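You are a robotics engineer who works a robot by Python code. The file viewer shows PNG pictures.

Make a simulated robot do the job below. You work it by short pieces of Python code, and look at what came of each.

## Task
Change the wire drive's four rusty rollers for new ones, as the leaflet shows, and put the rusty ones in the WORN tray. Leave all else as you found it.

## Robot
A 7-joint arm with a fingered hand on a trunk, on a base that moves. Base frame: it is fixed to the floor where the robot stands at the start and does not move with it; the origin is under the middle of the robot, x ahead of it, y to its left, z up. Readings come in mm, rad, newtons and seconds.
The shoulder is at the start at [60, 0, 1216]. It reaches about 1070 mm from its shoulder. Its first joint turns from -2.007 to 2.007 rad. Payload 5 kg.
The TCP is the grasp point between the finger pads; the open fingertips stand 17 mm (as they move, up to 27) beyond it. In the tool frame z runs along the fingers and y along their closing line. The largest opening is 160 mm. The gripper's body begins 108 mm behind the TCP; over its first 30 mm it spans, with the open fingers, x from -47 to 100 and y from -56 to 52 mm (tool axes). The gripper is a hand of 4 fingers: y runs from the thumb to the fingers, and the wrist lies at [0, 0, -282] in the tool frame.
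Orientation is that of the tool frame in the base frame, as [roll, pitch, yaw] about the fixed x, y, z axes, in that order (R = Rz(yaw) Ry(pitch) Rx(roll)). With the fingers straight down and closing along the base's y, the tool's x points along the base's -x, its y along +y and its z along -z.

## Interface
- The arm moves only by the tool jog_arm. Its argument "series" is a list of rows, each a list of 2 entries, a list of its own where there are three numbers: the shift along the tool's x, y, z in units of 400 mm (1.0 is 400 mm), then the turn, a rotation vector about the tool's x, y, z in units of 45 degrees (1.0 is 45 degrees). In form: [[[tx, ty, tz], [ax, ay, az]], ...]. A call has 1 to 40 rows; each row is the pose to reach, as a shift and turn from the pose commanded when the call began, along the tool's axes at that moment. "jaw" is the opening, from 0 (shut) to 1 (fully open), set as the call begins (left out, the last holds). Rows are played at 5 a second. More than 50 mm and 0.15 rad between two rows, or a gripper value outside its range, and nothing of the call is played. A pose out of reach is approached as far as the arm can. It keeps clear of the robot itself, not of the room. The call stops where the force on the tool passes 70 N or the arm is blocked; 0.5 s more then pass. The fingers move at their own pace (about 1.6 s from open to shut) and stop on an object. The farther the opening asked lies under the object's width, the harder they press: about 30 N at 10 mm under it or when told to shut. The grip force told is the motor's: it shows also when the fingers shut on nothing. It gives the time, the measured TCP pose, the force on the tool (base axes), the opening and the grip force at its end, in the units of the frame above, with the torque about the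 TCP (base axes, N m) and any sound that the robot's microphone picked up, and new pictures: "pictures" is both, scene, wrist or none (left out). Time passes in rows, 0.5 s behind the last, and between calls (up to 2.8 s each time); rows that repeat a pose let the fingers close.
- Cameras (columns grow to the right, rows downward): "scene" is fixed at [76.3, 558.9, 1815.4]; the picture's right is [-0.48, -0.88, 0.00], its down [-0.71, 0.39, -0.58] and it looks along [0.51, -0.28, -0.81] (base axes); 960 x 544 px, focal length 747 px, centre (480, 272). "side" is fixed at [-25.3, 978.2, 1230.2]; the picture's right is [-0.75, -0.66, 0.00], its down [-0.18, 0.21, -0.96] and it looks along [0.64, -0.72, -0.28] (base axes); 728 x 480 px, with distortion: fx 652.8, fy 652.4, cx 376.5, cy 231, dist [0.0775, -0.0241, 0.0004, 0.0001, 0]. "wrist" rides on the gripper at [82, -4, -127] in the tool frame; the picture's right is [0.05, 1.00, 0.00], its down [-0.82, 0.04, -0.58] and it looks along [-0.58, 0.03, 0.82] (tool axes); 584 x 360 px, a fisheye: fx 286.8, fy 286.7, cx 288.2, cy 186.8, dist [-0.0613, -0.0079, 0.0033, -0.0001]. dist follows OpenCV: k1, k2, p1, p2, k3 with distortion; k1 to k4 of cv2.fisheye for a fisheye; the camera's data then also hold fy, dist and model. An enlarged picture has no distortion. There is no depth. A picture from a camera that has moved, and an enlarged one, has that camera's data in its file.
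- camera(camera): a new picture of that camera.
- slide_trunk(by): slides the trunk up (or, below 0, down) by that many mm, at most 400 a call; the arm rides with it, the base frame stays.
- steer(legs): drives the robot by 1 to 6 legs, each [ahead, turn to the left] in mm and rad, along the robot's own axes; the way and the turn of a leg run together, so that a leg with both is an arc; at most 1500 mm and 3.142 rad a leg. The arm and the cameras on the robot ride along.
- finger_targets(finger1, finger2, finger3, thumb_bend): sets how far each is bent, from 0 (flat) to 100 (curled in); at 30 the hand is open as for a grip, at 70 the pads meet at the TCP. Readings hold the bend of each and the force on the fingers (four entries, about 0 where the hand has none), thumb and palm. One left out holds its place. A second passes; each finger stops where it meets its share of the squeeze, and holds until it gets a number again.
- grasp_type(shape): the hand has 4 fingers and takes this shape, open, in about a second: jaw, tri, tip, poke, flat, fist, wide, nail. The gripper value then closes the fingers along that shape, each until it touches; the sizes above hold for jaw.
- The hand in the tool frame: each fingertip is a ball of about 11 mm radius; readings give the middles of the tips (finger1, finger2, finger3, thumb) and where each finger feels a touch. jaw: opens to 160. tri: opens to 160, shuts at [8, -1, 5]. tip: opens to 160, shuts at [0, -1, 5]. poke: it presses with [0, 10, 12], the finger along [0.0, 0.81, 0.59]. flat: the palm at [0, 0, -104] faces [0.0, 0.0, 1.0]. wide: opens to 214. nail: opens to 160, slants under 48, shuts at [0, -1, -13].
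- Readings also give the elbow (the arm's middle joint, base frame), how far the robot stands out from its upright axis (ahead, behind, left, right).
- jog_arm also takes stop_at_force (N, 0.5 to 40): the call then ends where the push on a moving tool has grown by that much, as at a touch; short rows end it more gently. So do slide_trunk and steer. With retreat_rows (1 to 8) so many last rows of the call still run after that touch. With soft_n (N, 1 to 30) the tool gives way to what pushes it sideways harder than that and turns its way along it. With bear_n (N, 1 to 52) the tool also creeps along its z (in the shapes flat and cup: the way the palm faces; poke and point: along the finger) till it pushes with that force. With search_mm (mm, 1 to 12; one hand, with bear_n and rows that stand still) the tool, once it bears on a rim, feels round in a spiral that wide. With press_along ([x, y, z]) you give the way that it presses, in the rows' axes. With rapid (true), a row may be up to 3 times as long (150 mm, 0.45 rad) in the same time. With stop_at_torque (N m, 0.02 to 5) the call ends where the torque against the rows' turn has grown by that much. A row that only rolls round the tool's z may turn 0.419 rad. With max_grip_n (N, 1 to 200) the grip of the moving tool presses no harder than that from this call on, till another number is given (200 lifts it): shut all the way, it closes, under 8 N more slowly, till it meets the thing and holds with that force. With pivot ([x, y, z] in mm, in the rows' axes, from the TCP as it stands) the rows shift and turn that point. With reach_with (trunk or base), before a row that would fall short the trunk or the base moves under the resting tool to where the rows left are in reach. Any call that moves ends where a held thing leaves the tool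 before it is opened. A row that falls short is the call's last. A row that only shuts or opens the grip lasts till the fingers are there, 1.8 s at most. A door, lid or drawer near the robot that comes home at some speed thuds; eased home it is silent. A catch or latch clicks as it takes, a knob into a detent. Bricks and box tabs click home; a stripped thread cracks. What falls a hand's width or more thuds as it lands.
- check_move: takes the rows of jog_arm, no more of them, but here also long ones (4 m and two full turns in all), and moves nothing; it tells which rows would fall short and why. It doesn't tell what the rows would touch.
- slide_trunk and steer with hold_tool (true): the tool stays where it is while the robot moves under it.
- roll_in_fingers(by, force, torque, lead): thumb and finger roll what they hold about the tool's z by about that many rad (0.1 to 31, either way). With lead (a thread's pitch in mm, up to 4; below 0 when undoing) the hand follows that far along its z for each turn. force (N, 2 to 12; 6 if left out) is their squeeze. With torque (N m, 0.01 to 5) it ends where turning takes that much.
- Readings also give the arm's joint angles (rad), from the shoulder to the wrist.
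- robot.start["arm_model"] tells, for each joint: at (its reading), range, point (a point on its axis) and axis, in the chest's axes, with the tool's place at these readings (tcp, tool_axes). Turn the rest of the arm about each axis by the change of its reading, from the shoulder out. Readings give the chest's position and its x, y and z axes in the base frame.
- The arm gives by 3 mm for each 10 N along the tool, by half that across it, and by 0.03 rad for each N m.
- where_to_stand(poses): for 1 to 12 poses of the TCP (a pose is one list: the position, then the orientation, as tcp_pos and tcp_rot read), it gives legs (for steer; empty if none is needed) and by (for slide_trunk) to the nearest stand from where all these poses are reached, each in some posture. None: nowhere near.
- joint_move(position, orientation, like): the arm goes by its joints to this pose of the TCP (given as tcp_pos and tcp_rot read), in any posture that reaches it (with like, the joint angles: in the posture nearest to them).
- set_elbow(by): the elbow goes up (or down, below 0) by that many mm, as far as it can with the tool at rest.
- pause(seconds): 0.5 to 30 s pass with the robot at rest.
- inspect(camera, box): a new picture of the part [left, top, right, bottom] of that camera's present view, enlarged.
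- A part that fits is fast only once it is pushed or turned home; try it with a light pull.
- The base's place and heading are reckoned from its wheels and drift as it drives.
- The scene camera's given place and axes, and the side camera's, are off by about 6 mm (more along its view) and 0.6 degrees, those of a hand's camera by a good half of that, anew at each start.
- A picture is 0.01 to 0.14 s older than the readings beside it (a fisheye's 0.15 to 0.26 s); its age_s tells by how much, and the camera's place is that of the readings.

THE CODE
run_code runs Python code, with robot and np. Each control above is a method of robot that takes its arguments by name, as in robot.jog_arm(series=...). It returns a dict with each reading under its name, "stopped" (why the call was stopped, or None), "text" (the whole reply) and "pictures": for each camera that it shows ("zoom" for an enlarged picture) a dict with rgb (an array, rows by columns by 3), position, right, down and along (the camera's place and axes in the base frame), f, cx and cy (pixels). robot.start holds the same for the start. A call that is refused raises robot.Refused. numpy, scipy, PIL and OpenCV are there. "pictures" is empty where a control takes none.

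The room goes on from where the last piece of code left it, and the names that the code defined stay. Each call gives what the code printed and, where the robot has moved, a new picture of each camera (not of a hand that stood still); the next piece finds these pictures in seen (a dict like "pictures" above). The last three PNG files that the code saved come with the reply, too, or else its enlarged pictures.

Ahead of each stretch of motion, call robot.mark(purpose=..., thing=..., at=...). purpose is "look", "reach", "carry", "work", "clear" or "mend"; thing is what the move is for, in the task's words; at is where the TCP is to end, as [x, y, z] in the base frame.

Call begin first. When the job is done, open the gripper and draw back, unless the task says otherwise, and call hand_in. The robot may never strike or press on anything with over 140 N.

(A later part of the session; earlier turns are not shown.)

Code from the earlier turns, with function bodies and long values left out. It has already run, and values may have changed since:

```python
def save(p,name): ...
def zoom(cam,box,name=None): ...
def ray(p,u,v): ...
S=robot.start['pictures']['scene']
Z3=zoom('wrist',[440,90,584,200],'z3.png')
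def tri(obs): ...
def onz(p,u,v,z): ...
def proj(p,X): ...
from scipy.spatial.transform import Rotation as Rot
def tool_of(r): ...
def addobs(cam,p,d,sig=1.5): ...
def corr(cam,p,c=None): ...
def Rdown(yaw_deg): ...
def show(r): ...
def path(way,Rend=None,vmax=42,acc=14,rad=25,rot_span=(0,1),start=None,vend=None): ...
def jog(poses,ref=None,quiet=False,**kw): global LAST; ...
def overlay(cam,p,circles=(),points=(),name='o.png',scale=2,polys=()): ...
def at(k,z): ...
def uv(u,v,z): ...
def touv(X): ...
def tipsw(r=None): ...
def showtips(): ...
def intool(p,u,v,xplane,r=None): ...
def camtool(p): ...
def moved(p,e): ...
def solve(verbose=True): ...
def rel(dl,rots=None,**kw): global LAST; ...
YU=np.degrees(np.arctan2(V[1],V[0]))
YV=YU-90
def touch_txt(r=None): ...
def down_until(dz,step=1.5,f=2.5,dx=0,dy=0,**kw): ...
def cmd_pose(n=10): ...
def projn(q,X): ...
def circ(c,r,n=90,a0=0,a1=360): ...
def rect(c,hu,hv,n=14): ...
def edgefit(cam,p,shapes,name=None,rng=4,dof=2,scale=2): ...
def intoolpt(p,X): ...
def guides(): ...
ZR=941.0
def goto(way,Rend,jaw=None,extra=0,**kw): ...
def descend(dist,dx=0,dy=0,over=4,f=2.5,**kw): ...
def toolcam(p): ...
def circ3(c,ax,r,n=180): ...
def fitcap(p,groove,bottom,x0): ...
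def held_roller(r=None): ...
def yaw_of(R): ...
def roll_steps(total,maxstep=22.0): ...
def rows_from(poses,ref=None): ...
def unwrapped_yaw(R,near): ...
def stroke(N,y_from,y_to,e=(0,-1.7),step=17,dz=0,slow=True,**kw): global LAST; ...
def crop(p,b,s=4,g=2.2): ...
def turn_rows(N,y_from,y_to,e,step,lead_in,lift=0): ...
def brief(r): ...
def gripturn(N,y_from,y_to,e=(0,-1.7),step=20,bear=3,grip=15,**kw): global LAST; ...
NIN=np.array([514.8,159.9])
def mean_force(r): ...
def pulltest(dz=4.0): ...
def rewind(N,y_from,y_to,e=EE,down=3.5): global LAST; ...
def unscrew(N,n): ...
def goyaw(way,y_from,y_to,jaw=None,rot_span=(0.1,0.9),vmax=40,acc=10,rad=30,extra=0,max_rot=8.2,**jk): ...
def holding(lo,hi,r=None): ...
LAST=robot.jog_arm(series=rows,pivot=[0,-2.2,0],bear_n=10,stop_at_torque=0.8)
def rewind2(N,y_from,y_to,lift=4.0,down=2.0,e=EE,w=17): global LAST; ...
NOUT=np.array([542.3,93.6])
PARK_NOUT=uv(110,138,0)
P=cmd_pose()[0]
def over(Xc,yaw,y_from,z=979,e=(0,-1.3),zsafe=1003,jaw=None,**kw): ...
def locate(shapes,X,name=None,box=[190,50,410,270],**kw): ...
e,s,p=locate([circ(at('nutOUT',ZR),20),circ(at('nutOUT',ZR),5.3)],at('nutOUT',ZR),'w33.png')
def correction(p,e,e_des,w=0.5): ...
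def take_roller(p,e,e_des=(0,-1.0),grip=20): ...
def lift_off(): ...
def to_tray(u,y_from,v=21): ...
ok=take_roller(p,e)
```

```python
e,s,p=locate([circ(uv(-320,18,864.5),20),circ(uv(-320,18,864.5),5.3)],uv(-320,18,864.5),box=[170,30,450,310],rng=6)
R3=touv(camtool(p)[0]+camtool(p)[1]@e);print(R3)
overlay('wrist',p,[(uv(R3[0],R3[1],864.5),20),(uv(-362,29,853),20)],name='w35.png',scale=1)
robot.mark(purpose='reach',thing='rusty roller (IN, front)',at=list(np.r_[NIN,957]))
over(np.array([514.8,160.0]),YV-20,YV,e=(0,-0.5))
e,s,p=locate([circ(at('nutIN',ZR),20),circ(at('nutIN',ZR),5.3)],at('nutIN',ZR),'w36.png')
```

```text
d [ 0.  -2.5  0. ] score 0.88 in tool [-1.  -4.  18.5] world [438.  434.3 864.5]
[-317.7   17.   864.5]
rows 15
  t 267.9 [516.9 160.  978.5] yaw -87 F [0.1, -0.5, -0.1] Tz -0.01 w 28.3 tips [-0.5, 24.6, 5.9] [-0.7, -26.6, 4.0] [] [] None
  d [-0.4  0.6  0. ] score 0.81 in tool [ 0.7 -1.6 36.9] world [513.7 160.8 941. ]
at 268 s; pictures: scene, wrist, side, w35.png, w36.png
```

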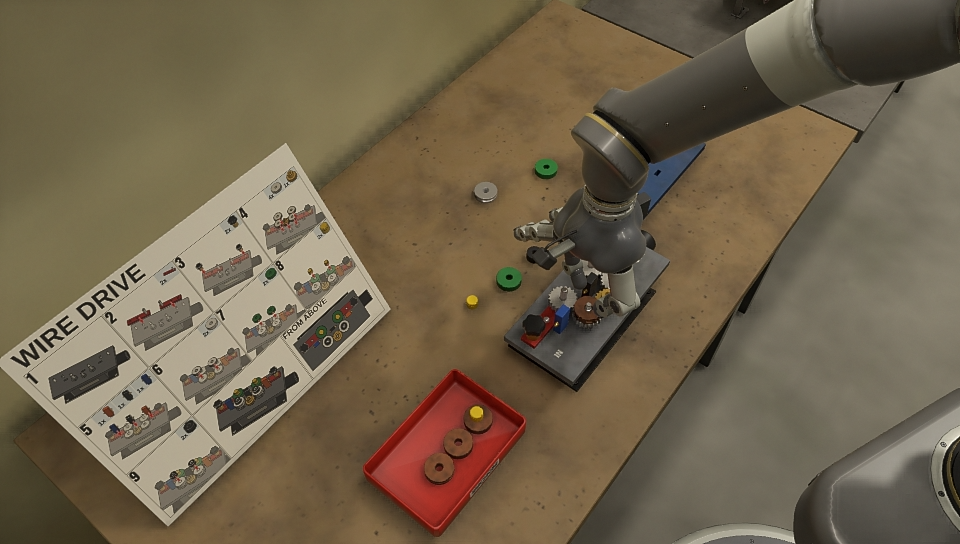

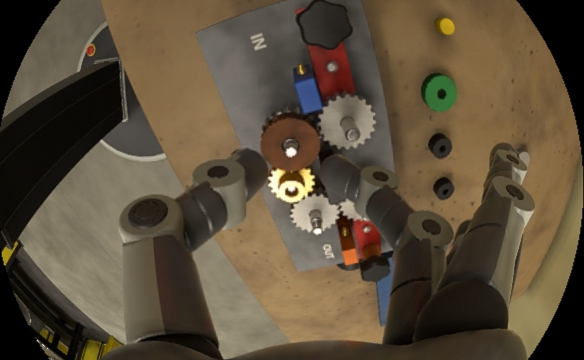

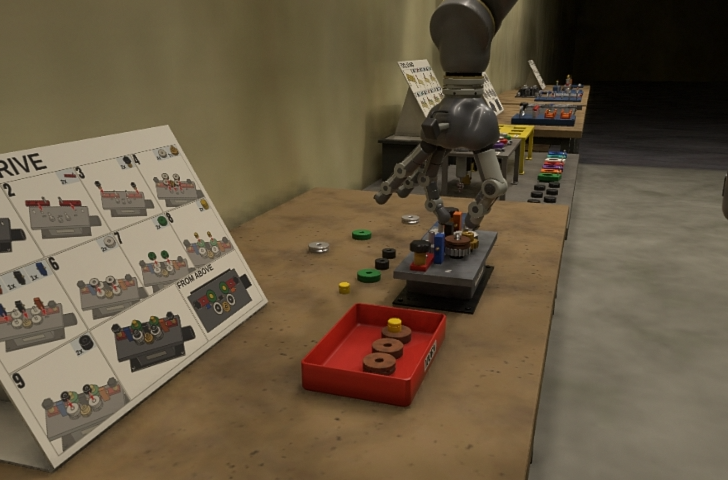

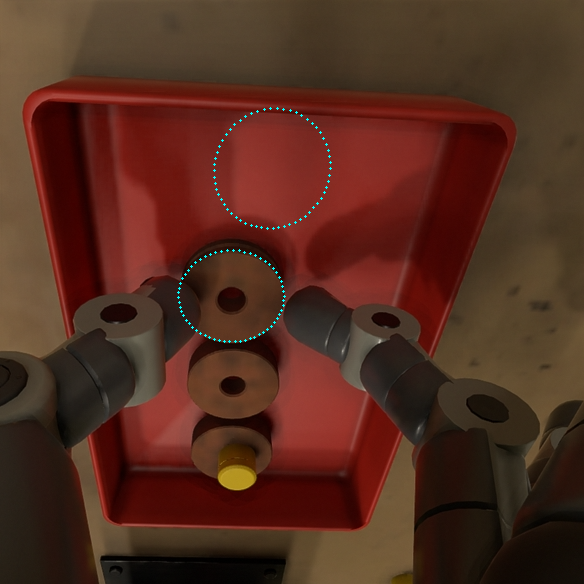

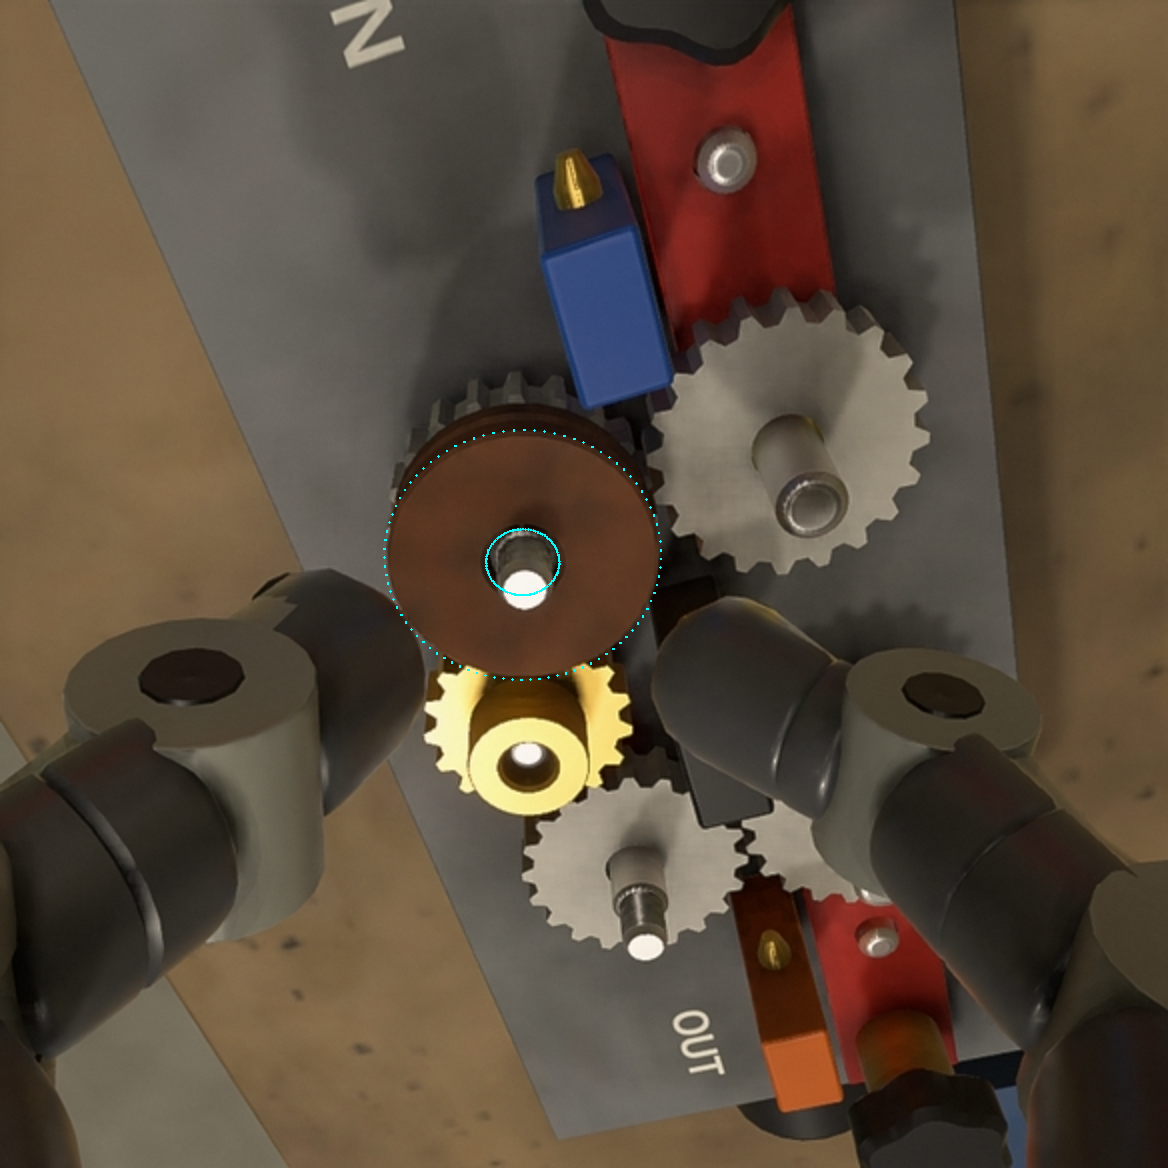

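```python
ok=take_roller(p,e,e_des=(0,-0.3))
W37=zoom('wrist',[205,85,385,265],'w37.png')
if ok:
    robot.mark(purpose='carry',thing='rusty roller (IN, front) to the WORN tray',at=list(uv(-359,29,883)))
    if lift_off(): to_tray(-359,YV-20,v=29)
```

```text
meas [ 0.7 -1.6 36.9] cmd [ 0.9 -1.4 38. ] corr [ 0.8 -1.2]
  t 270.4 [514.9 159.8 956.6] yaw -87 F [0.6, 0.8, 1.2] Tz -0.01 w 28.4 tips [-0.2, 24.5, 6.1] [-0.7, -26.6, 4.0] ['touch: [-, [-0.9, 19.2, 14.4], -, -]'] [] stopped in row 10: the force on the tool changed by as much as was asked; the commanded pose now lies on the row's line, as far along as the tool got
  t 272.3 [514.  161.1 957.4] yaw -87 F [3.2, 0.9, 2.1] Tz -0.02 w 22.1 tips [0.9, 20.6, 5.3] [-0.7, -19.3, 2.3] ['touch: [-, [-0.8, 18.2, 16.5], -, [-1.0, -20.0, 17.1]]'] [] None
  ff [0.1, 10.5, 0.1, 0.0, 6.7, 0.0]
  t 274.5 [515.1 161.1 984. ] yaw -87 F [0.0, 0.4, -1.1] Tz 0.01 w 21.1 tips [0.3, 20.0, 4.4] [-0.2, -19.0, 3.8] ['touch: [-, [-0.9, 18.8, 17.1], -, [-1.4, -21.2, 17.1]]'] [] None
rows 17
  t 278.3 [432.8 476.6 889.1] yaw -67 F [-0.5, 0.6, -1.3] Tz 0.03 w 21.0 tips [0.3, 20.0, 4.4] [-0.2, -19.0, 3.8] ['touch: [-, [-0.8, 17.6, 16.8], -, [-0.7, -20.6, 17.0]]'] [] None
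  t 280.2 [433.  478.8 881.1] yaw -67 F [0.3, 1.1, -0.9] Tz 0.01 w 21.0 tips [0.3, 20.0, 4.4] [-0.2, -19.0, 3.8] ['touch: [-, [-1.2, 18.2, 17.1], -, [-1.3, -20.7, 17.1]]'] [] stopped in row 7: the force on the tool changed by as much as was asked; the commanded pose now lies on the row's line, as far along as the tool got
  t 281.5 [433.6 477.1 883.7] yaw -67 F [0.2, 0.3, -0.7] Tz 0.01 w 29.0 tips [-0.6, 24.9, 6.2] [-0.7, -27.6, 5.3] [] [] None
at 282 s; pictures: scene, wrist, side, w37.png
```

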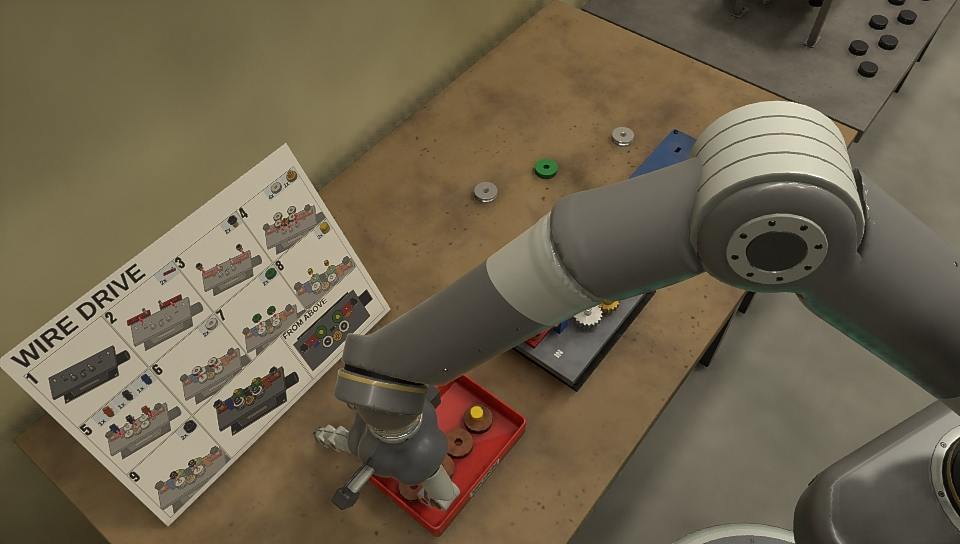

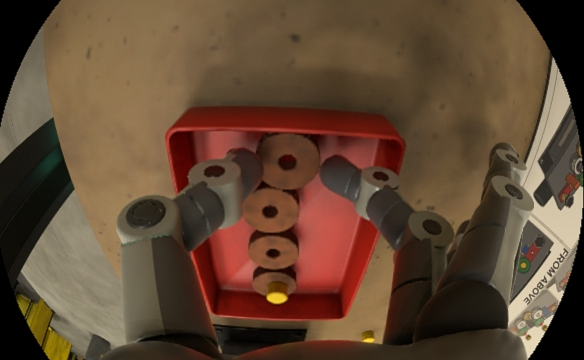

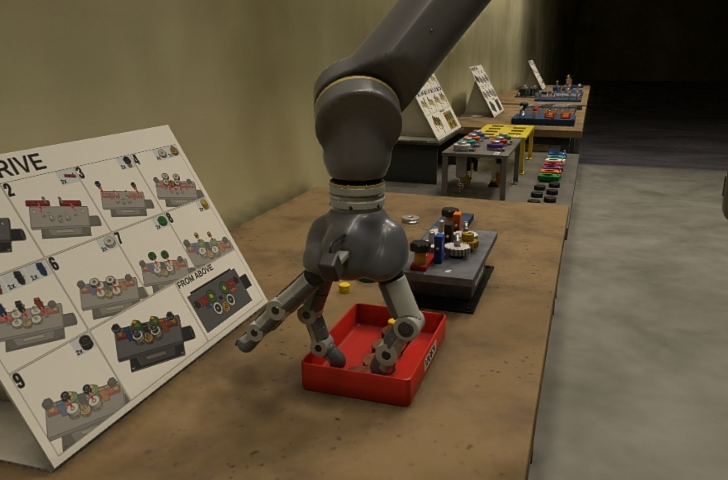

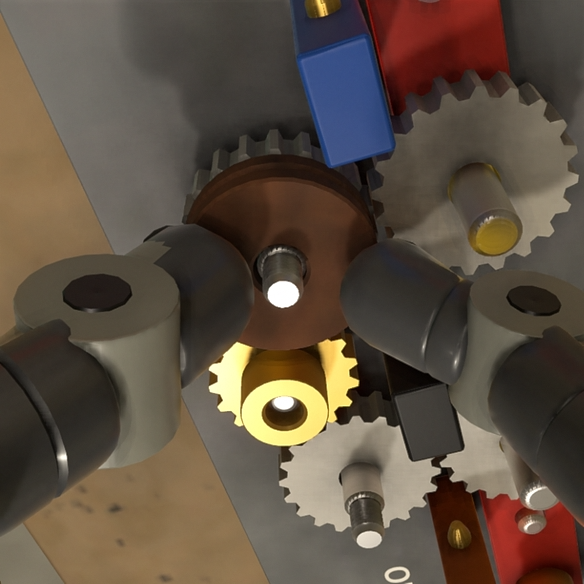

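```python
c=cmd_pose()
for k,yw in(('S1',YV-20),('S2',YV+20),('G2',YV),('G2',YU),('G1',YU)):
    for z in(876,905):
        X=at(k,z);ps=[(c[0]+[0,0,120],c[1]),(at(k,1000),Rdown(yw)),(X,Rdown(yw))]
        print(k,z,robot.check_move(series=rows_from(ps,c[:2]))['text'].split('\n')[0])
poses=[list(map(float,at(k,z)))+list(map(float,Rot.from_matrix(Rdown(yw)).as_euler('xyz'))) for k,yw in(('S1',YV-20),('S2',YV+20),('G2',YV)) for z in(876,930)]
print(robot.where_to_stand(poses=poses)['text'])
am=robot.start['arm_model'];pp=np.array(am['point']);print(np.linalg.norm(pp[3]-pp[1]),np.linalg.norm(pp[5]-pp[3]))
```

```text
S1 876 would fall short: row 2, 3 (row 2: the arm is stretched; short by 19.0 mm and 0.017 rad; no clear posture reaches the last pose from here; it does with the base 100.0 mm ahead and 0.0 to the left; it does with the tool turned by [0.017, -0.262, 0.0] rad about the base axes; with reach_with the robot looks for a place from which the rows are in reach)
S1 905 would fall short: row 2, 3 (row 2: the arm is stretched; short by 19.0 mm and 0.017 rad; no clear posture reaches the last pose from here; it does with the base 100.0 mm ahead and 0.0 to the left; it does with the tool turned by [0.017, -0.262, 0.0] rad about the base axes; with reach_with the robot looks for a place from which the rows are in reach)
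S2 876 would fall short: row 2, 3 (row 2: the arm is stretched; short by 12.0 mm and 0.0 rad; no clear posture reaches the last pose from here; it does with the base 100.0 mm ahead and 0.0 to the left; it does with the tool turned by [0.0, -0.262, 0.0] rad about the base axes; with reach_with the robot looks for a place from which the rows are in reach)
S2 905 would fall short: row 2, 3 (row 2: the arm is stretched; short by 12.0 mm and 0.0 rad; no clear posture reaches the last pose from here; it does with the base 100.0 mm ahead and 0.0 to the left; it does with the tool turned by [0.0, -0.262, 0.0] rad about the base axes; with reach_with the robot looks for a place from which the rows are in reach)
G2 876 every row is in reach
G2 905 every row is in reach
G2 876 every row is in reach
G2 905 every row is in reach
G1 876 every row is in reach
G1 905 every row is in reach
legs: [[225.0, 0.0]]
by: 0.0
388.86631378919924 395.1458844528183
at 282 s; pictures: scene, wrist, side
```

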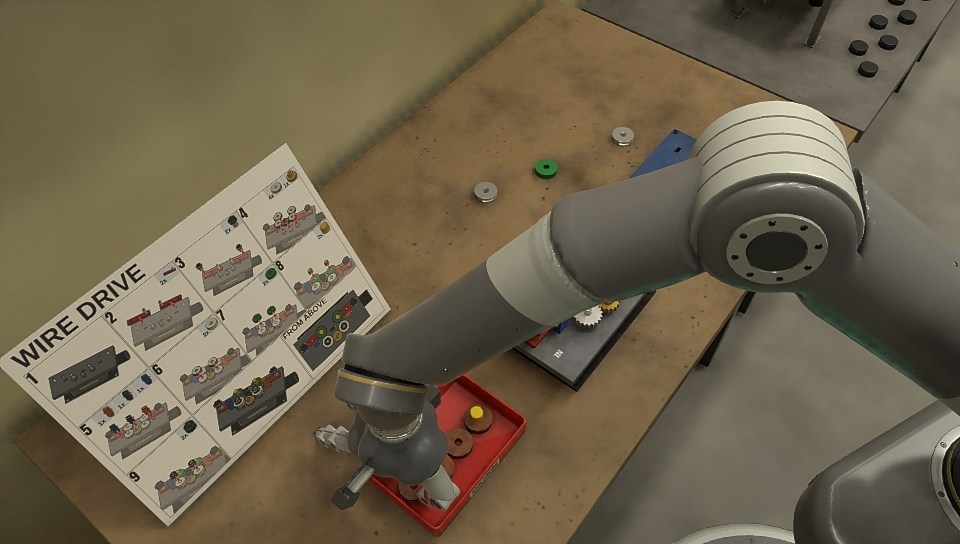

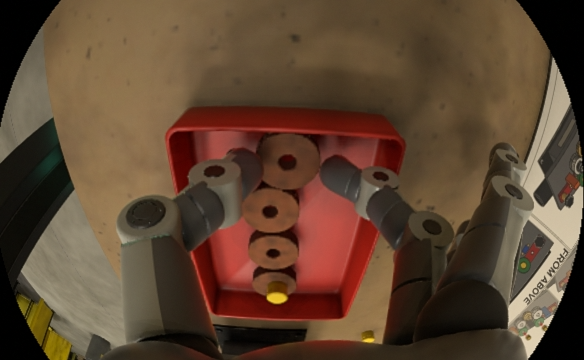

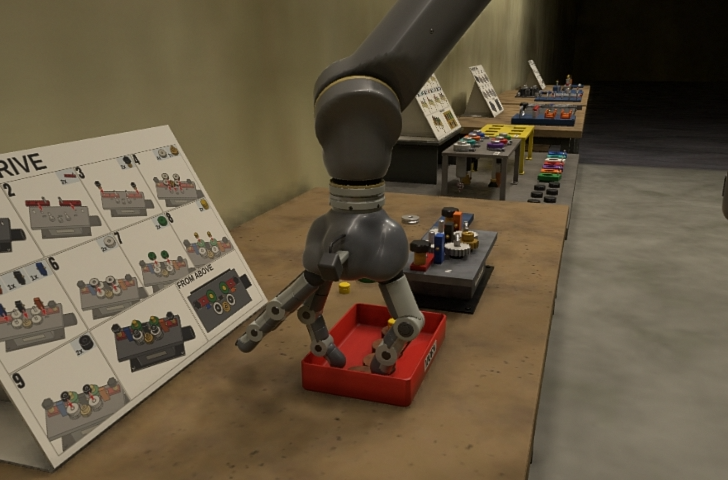

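```python
s=corr('scene',S)
for px in((705,365),(743,312),(675,544),(740,525),(795,540)): print(px,onz(s,*px,0),onz(s,*px,200))
zoom('scene',[660,220,860,400],'legs.png')
w=corr('wrist',robot.start['pictures']['wrist'])
def fray(q,u,v):
    x=(u-q['cx'])/q['f'];y=(v-q['cy'])/q['fy'];td=np.hypot(x,y);t=td;k=q['dist']
    for _ in range(20): t=td/(1+k[0]*t**2+k[1]*t**4+k[2]*t**6+k[3]*t**8)
    return q['along']*np.cos(t)+(q['right']*x+q['down']*y)/td*np.sin(t)
for px in((245,74),(203,92),(470,19),(497,19)):
    d=fray(w,*px);print(px,w['position']-d*w['position'][2]/d[2])
z3=corr('wrist',Z3)
for px in((330,181),(292,100),(430,50),(400,135),(333,78),(387,82)): print('base',px,onz(z3,*px,250),onz(z3,*px,100))
```

```text
(705, 365) [ 671.8 -450.4    0. ] [ 606.5 -338.8  200. ]
(743, 312) [ 757.4 -655.5   -0. ] [ 682.6 -521.2  200. ]
(675, 544) [323.3 -85.1   0. ] [296.4 -13.9 200. ]
(740, 525) [ 285.1 -249.4    0. ] [ 262.4 -160.   200. ]
(795, 540) [ 195.4 -340.9    0. ] [ 182.6 -241.4  200. ]
(245, 74) [ 672.5 -456.6    0. ]
(203, 92) [ 758.4 -660.     0. ]
(470, 19) [205.1 633.6   0. ]
(497, 19) [125.9 836.1   0. ]
base (330, 181) [305.5 -54.9 250. ] [293.1 -23.  100. ]
base (292, 100) [  25.  -292.3  250. ] [ -28.3 -295.   100. ]
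base (430, 50) [-128.9  266.5  250. ] [-204.6  345.3  100. ]
base (400, 135) [107.2 262.7 250. ] [ 65.9 341.  100. ]
base (333, 78) [ -43.1 -115.8  250. ] [-106.3  -92.7  100. ]
base (387, 82) [-44.7 125.2 250. ] [-108.2  183.4  100. ]
at 282 s; pictures: legs.png
```

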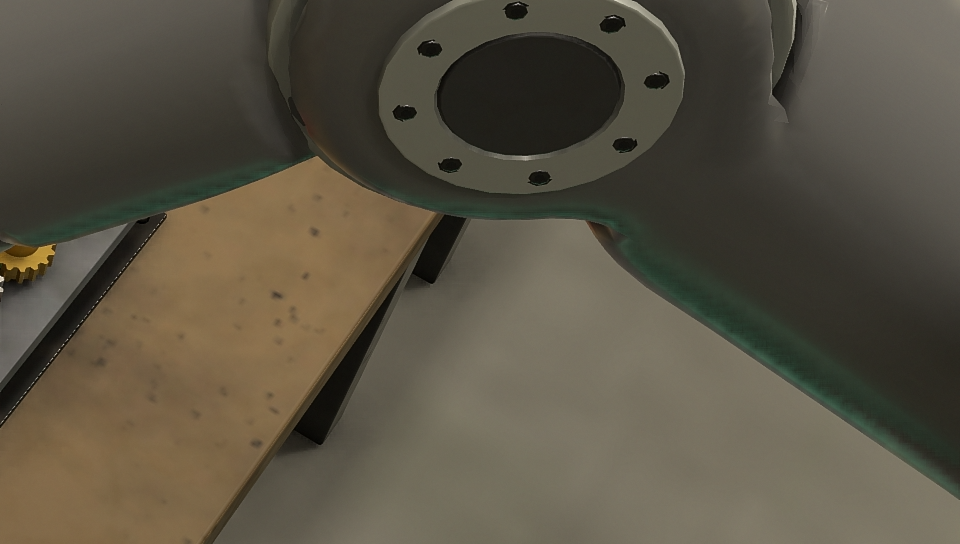

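```python
robot.mark(purpose='reach',thing='new steel roller',at=list(at('S1',877)))
X=at('S1',902)-[80,0,0];P=cmd_pose()[0]
goyaw([[P[0],P[1],985],uv(-100,175,985),X+[0,0,25],X],YV,YV-20,rot_span=(0.3,0.9),rad=45,quiet=True);brief(LAST)
LAST=robot.steer(legs=[[80,0]]);print(LAST['text'])
ZT=861.0
e,s,p=locate([circ(at('S1',ZT),19.7),circ(at('S1',ZT),5.5)],at('S1',ZT),'w38.png',rng=9)
```

```text
rows 19
  t 285.7 [758.4 143.8 903. ] yaw -87 F [0.1, -0.2, 0.7] Tz 0.0 w 28.8 tips [-0.6, 24.9, 6.2] [-0.4, -26.9, 4.6] [] [] None
time_s: 287.2
tcp_pos: [838.2, 143.4, 902.6]
tcp_rot: [3.139, -0.005, 1.625]
contact_force: [0.3, 0.2, -0.4]
ft_torque: [0.04, 0.0, -0.01]
width: 28.8
gripper_force: 0.1
shape: tip
bend: [2.0, 63.0, 1.0, 63.0]
finger forces: [0.0, 0.1, 0.0, 0.0, 0.0, 0.0]
fingertips: [[29.9, 124.5, -15.4], [-0.6, 24.9, 6.2], [-29.7, 125.4, -15.3], [-0.4, -26.9, 4.6]]
joint angles: [-0.169, 1.087, 0.063, 1.052, -0.382, 1.176, -0.147]
elbow: [494.9, 63.9, 1359.4]
trunk travel left (down, up): [-825.0, 165.0]
robot x, y, heading: [79.3, -0.7, 0.003]
stands out: [901.0, 302.0, 345.0, 345.0]
chest position: [80.4, 0.6, 1215.7]
chest axes: [[1.0, -0.0006, 0.0002], [0.0006, 1.0, -0.0001], [-0.0002, 0.0001, 1.0]]
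  d [-2.4 -4.7  0. ] score 0.08 in tool [-3.3 -1.9 40.1] world [837.1 139.8 861. ]
at 287 s; pictures: scene, wrist, side, w38.png
```

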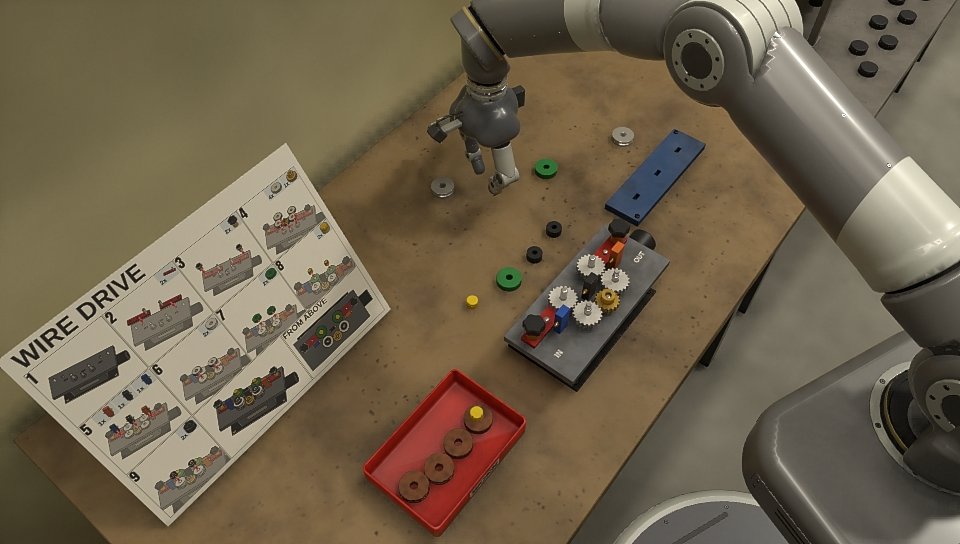

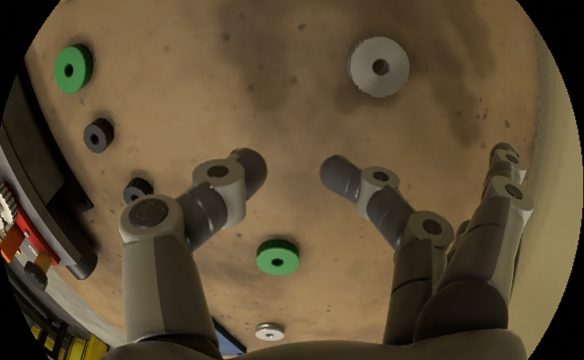

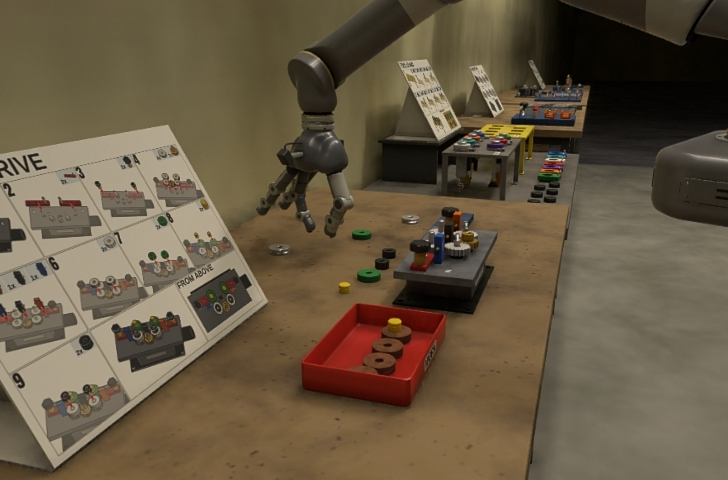

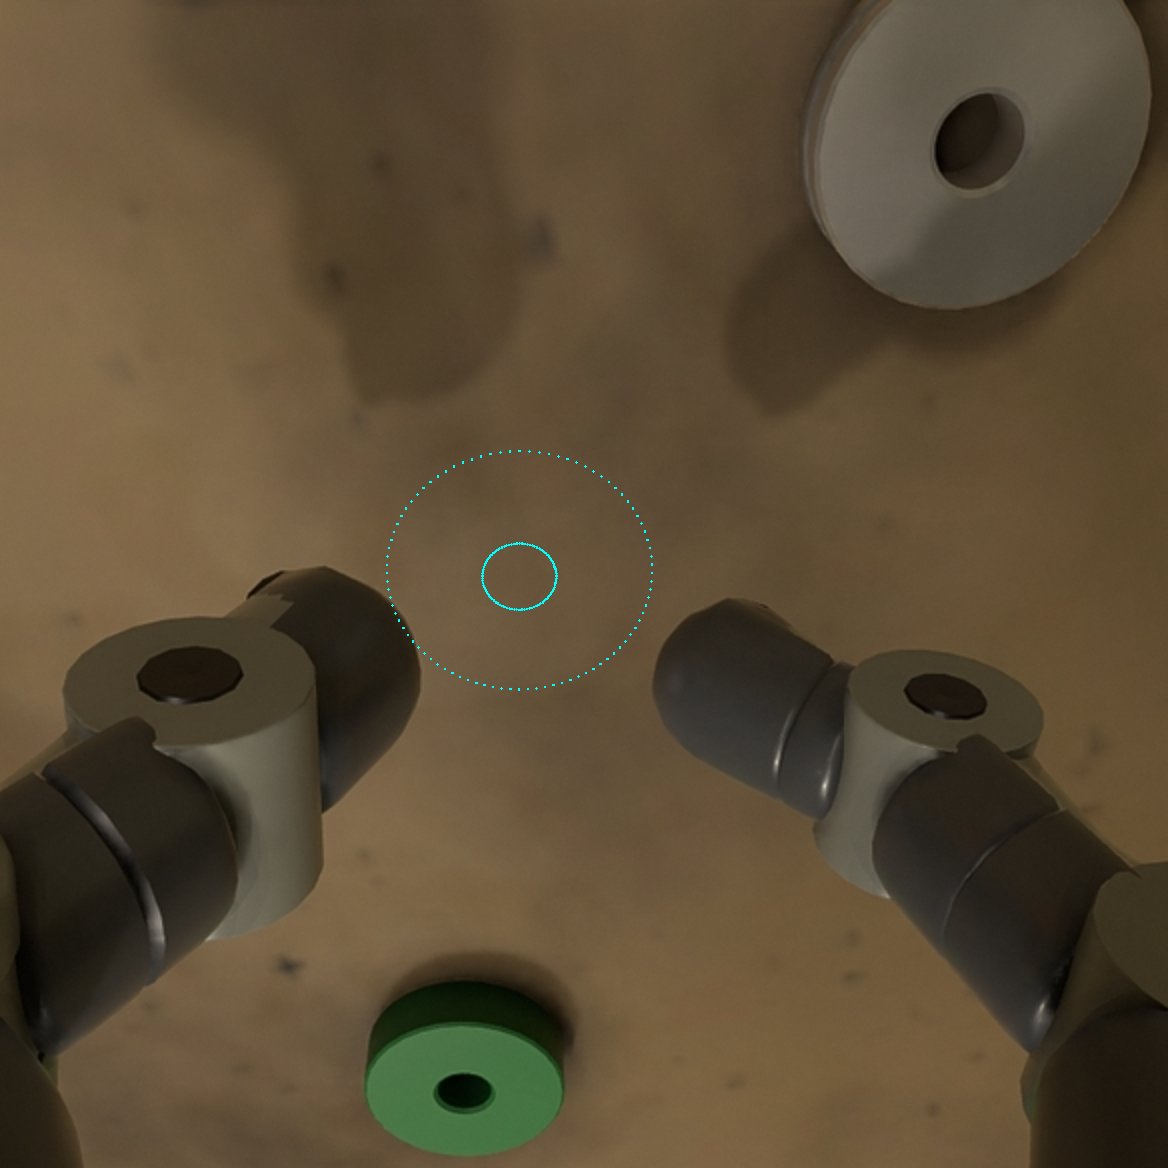

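```python
q=corr('wrist',p);X=onz(q,980/2,140/2,ZT);print(X)
e,s,p=locate([circ(X,19.7),circ(X,5.5)],X,'w39.png',box=[320,10,440,130],rng=4)
S1=camtool(p)[0]+camtool(p)[1]@e
Z12=zoom('scene',[400,110,660,320],'z12.png')
for k in('G1','G2','S2'):
    d,s=edgefit('scene',Z12,[circ(at(k,860),19.8),circ(at(k,860),5.5)]);print(k,d,s)
d,s=edgefit('scene',Z12,[circ(S1-[0,0,1],19.8),circ(S1-[0,0,1],5.5)]);print('S1',S1+d,s)
c=cmd_pose();print(c[0])
for z in(902,876,950): print(robot.check_move(series=rows_from([(np.r_[S1[:2],z],Rdown(YV-20))],c[:2]))['text'].split('\n')[0])
```

```text
[886.8 204.9 861. ]
  d [-0.2 -0.3  0. ] score 0.74 in tool [58.7 51.  40.5] world [886.7 204.6 861. ]
G1 [0.1 0.4 0. ] 0.9571941125688403
G2 [0.3 0.2 0. ] 0.9635200881772306
S2 [-0.2 -0.1  0. ] 0.9305155786684399
S1 [884.7 205.1 861. ] 0.9177344818646321
[838.9 143.8 901.7]
every row is in reach
every row is in reach
every row is in reach
at 287 s; pictures: scene, wrist, side, w39.png, z12.png
```

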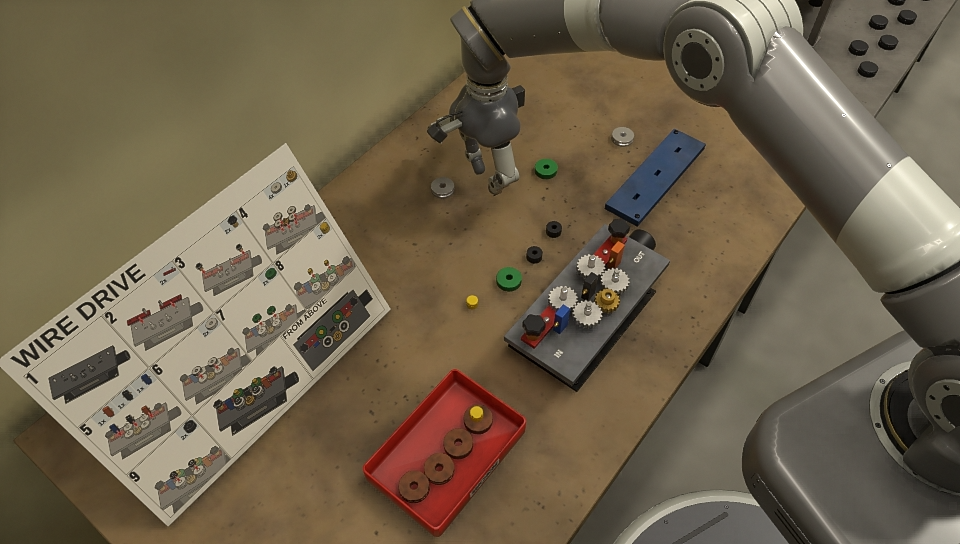

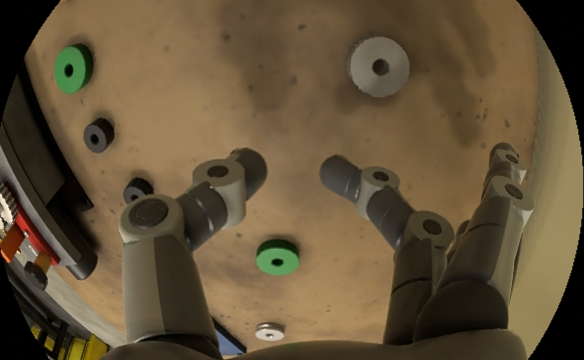

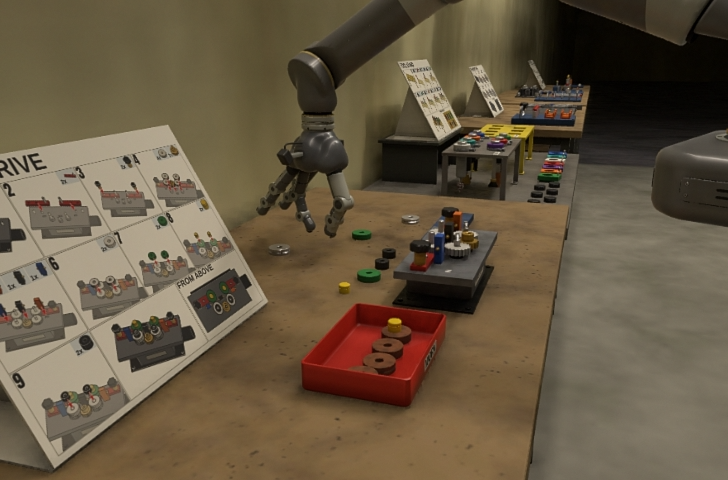

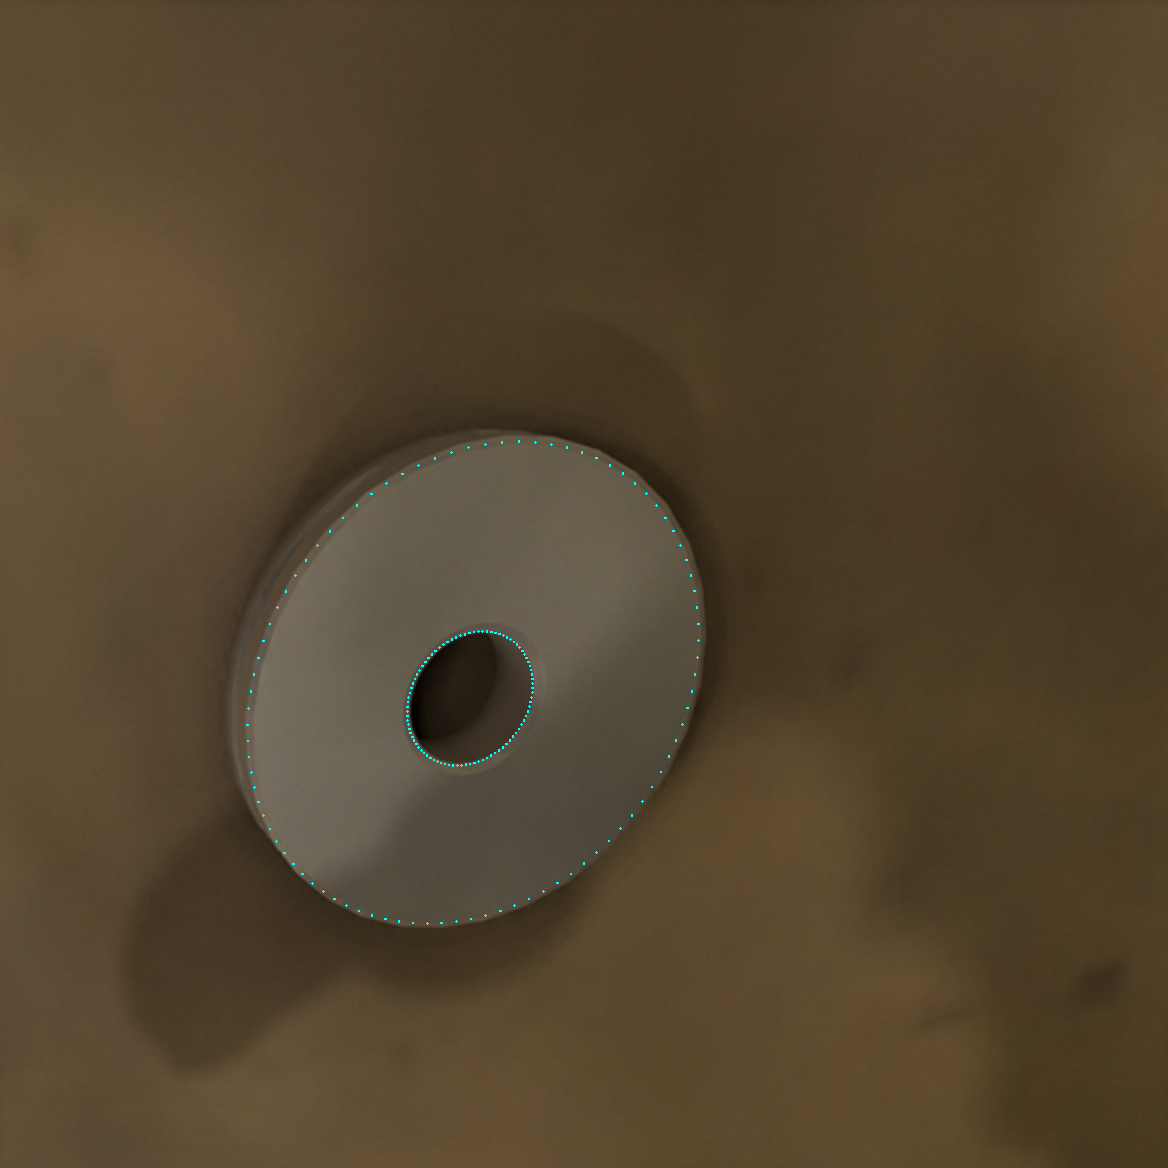

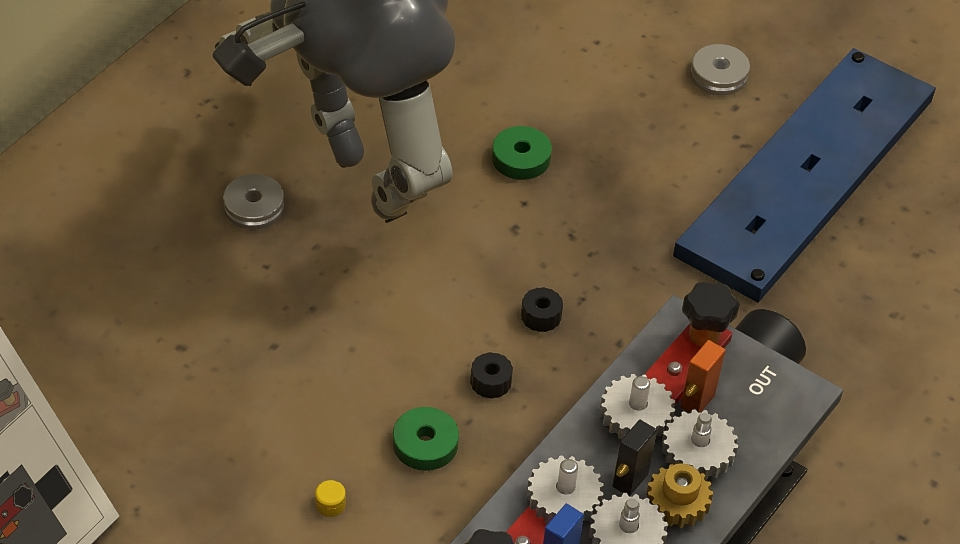

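```python
robot.mark(purpose='reach',thing='new steel roller',at=list(np.r_[S1[:2],877]))
X=np.r_[886.3,204.8,896]
goyaw([X],YV-20,YV-20,acc=8,quiet=True);brief(LAST);print(LAST['joint angles'])
e,s,p=locate([circ(S1,19.8),circ(S1,5.6)],S1,'w40.png',rng=5)
```

```text
rows 7
  t 288.8 [887.  204.2 897.3] yaw -87 F [0.5, 0.0, 0.2] Tz 0.02 w 28.8 tips [-0.6, 24.9, 6.2] [-0.4, -26.9, 4.6] [] [] None
[-0.26, 1.363, 0.026, 0.508, -0.463, 1.508, -0.223]
  d [2.7 2.1 0. ] score 0.99 in tool [ 1.4  2.3 34.4] world [889.4 206.7 861. ]
at 289 s; pictures: scene, wrist, side, w40.png
```

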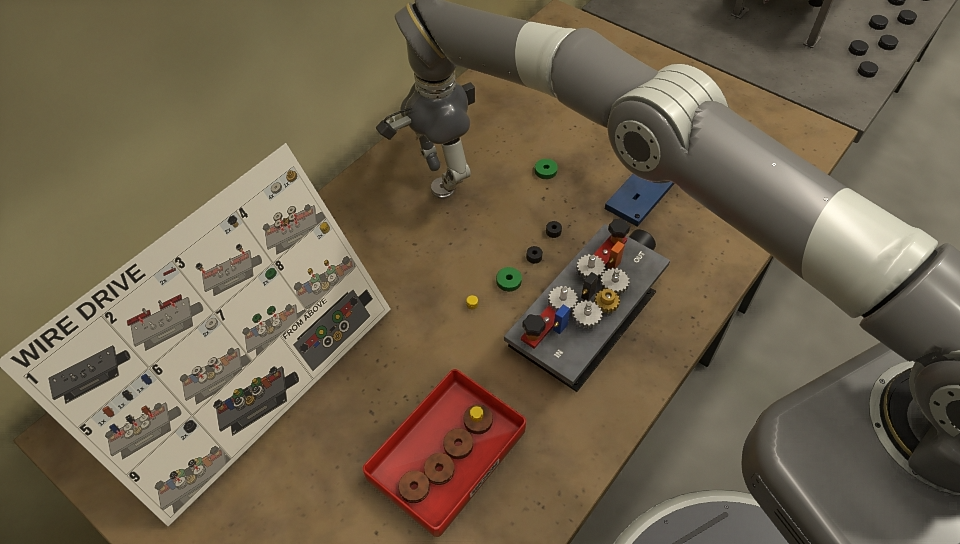

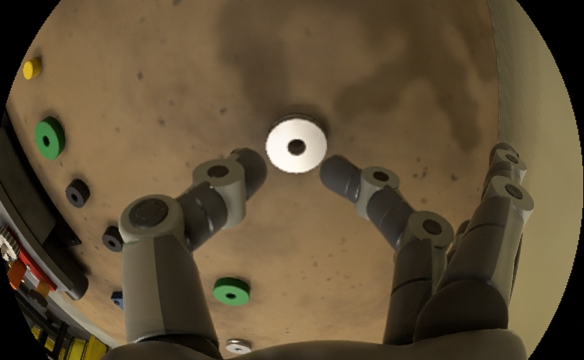

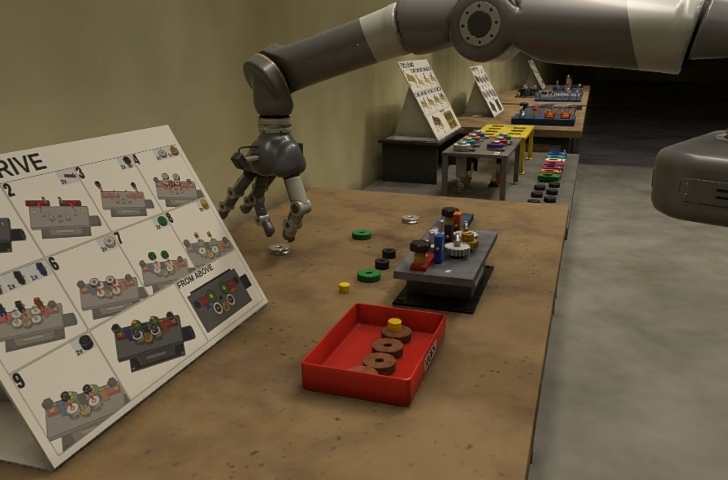

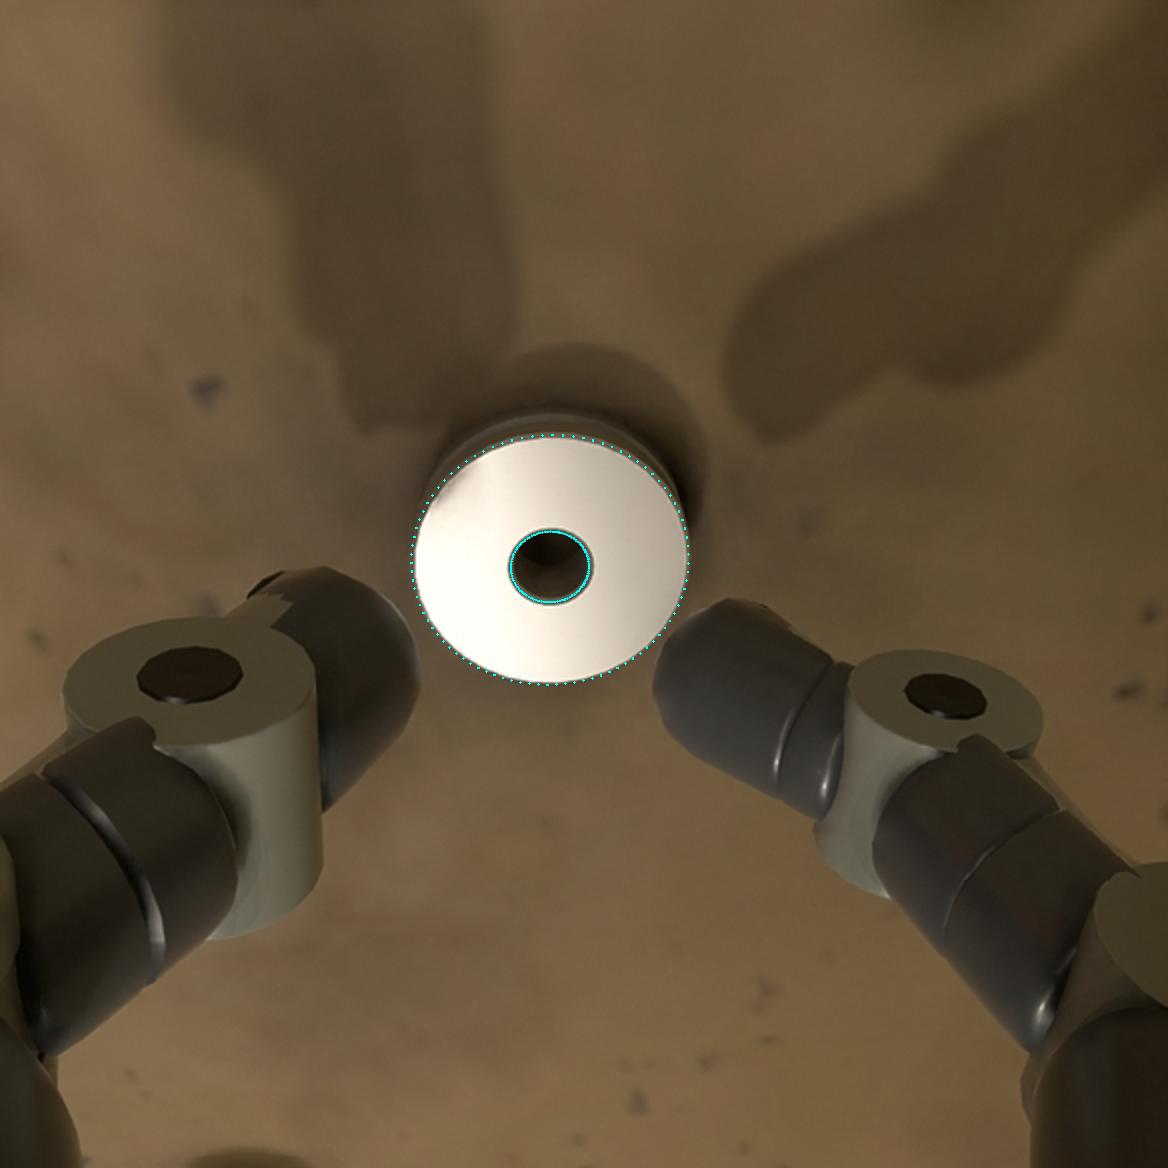

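```python
e=e+np.array([-0.5,0,0.8])
print(robot.check_move(series=[[[1.5/400,3/400,24/400],[0,0,0]]])['text'].split('\n')[0])
ok=take_roller(p,e,e_des=(0,0.0));print(ok)
W41=zoom('wrist',[205,85,385,265],'w41.png')
E19=zoom('side',[245,215,325,268],'e19.png')
```

```text
every row is in reach
  meas [ 0.9  2.3 35.2] cmd [ 1.5  3.3 35.1] corr [1.2 2.8]
  t 291.2 [889.  207.3 876.7] yaw -87 F [-0.3, -0.3, 0.7] Tz 0.03 w 29.8 tips [-0.6, 24.9, 6.2] [-0.4, -26.9, 4.6] ['touch: [-, -, -, [-2.3, -21.0, 14.2]]'] [] stopped in row 9: the force on the tool changed by as much as was asked; the commanded pose now lies on the row's line, as far along as the tool got
  t 293.2 [890.  205.7 878. ] yaw -87 F [-0.7, -0.2, 3.0] Tz 0.0 w 16.9 tips [0.0, 24.1, 5.7] [-0.8, -14.4, 3.8] ['touch: [-, [-2.5, 22.7, 17.9], -, [-1.9, -17.3, 18.1]]'] [] None
  ff [0.0, 17.2, 0.0, 0.0, 19.9, 0.1]
True
at 293 s; pictures: scene, wrist, side, w41.png, e19.png
```

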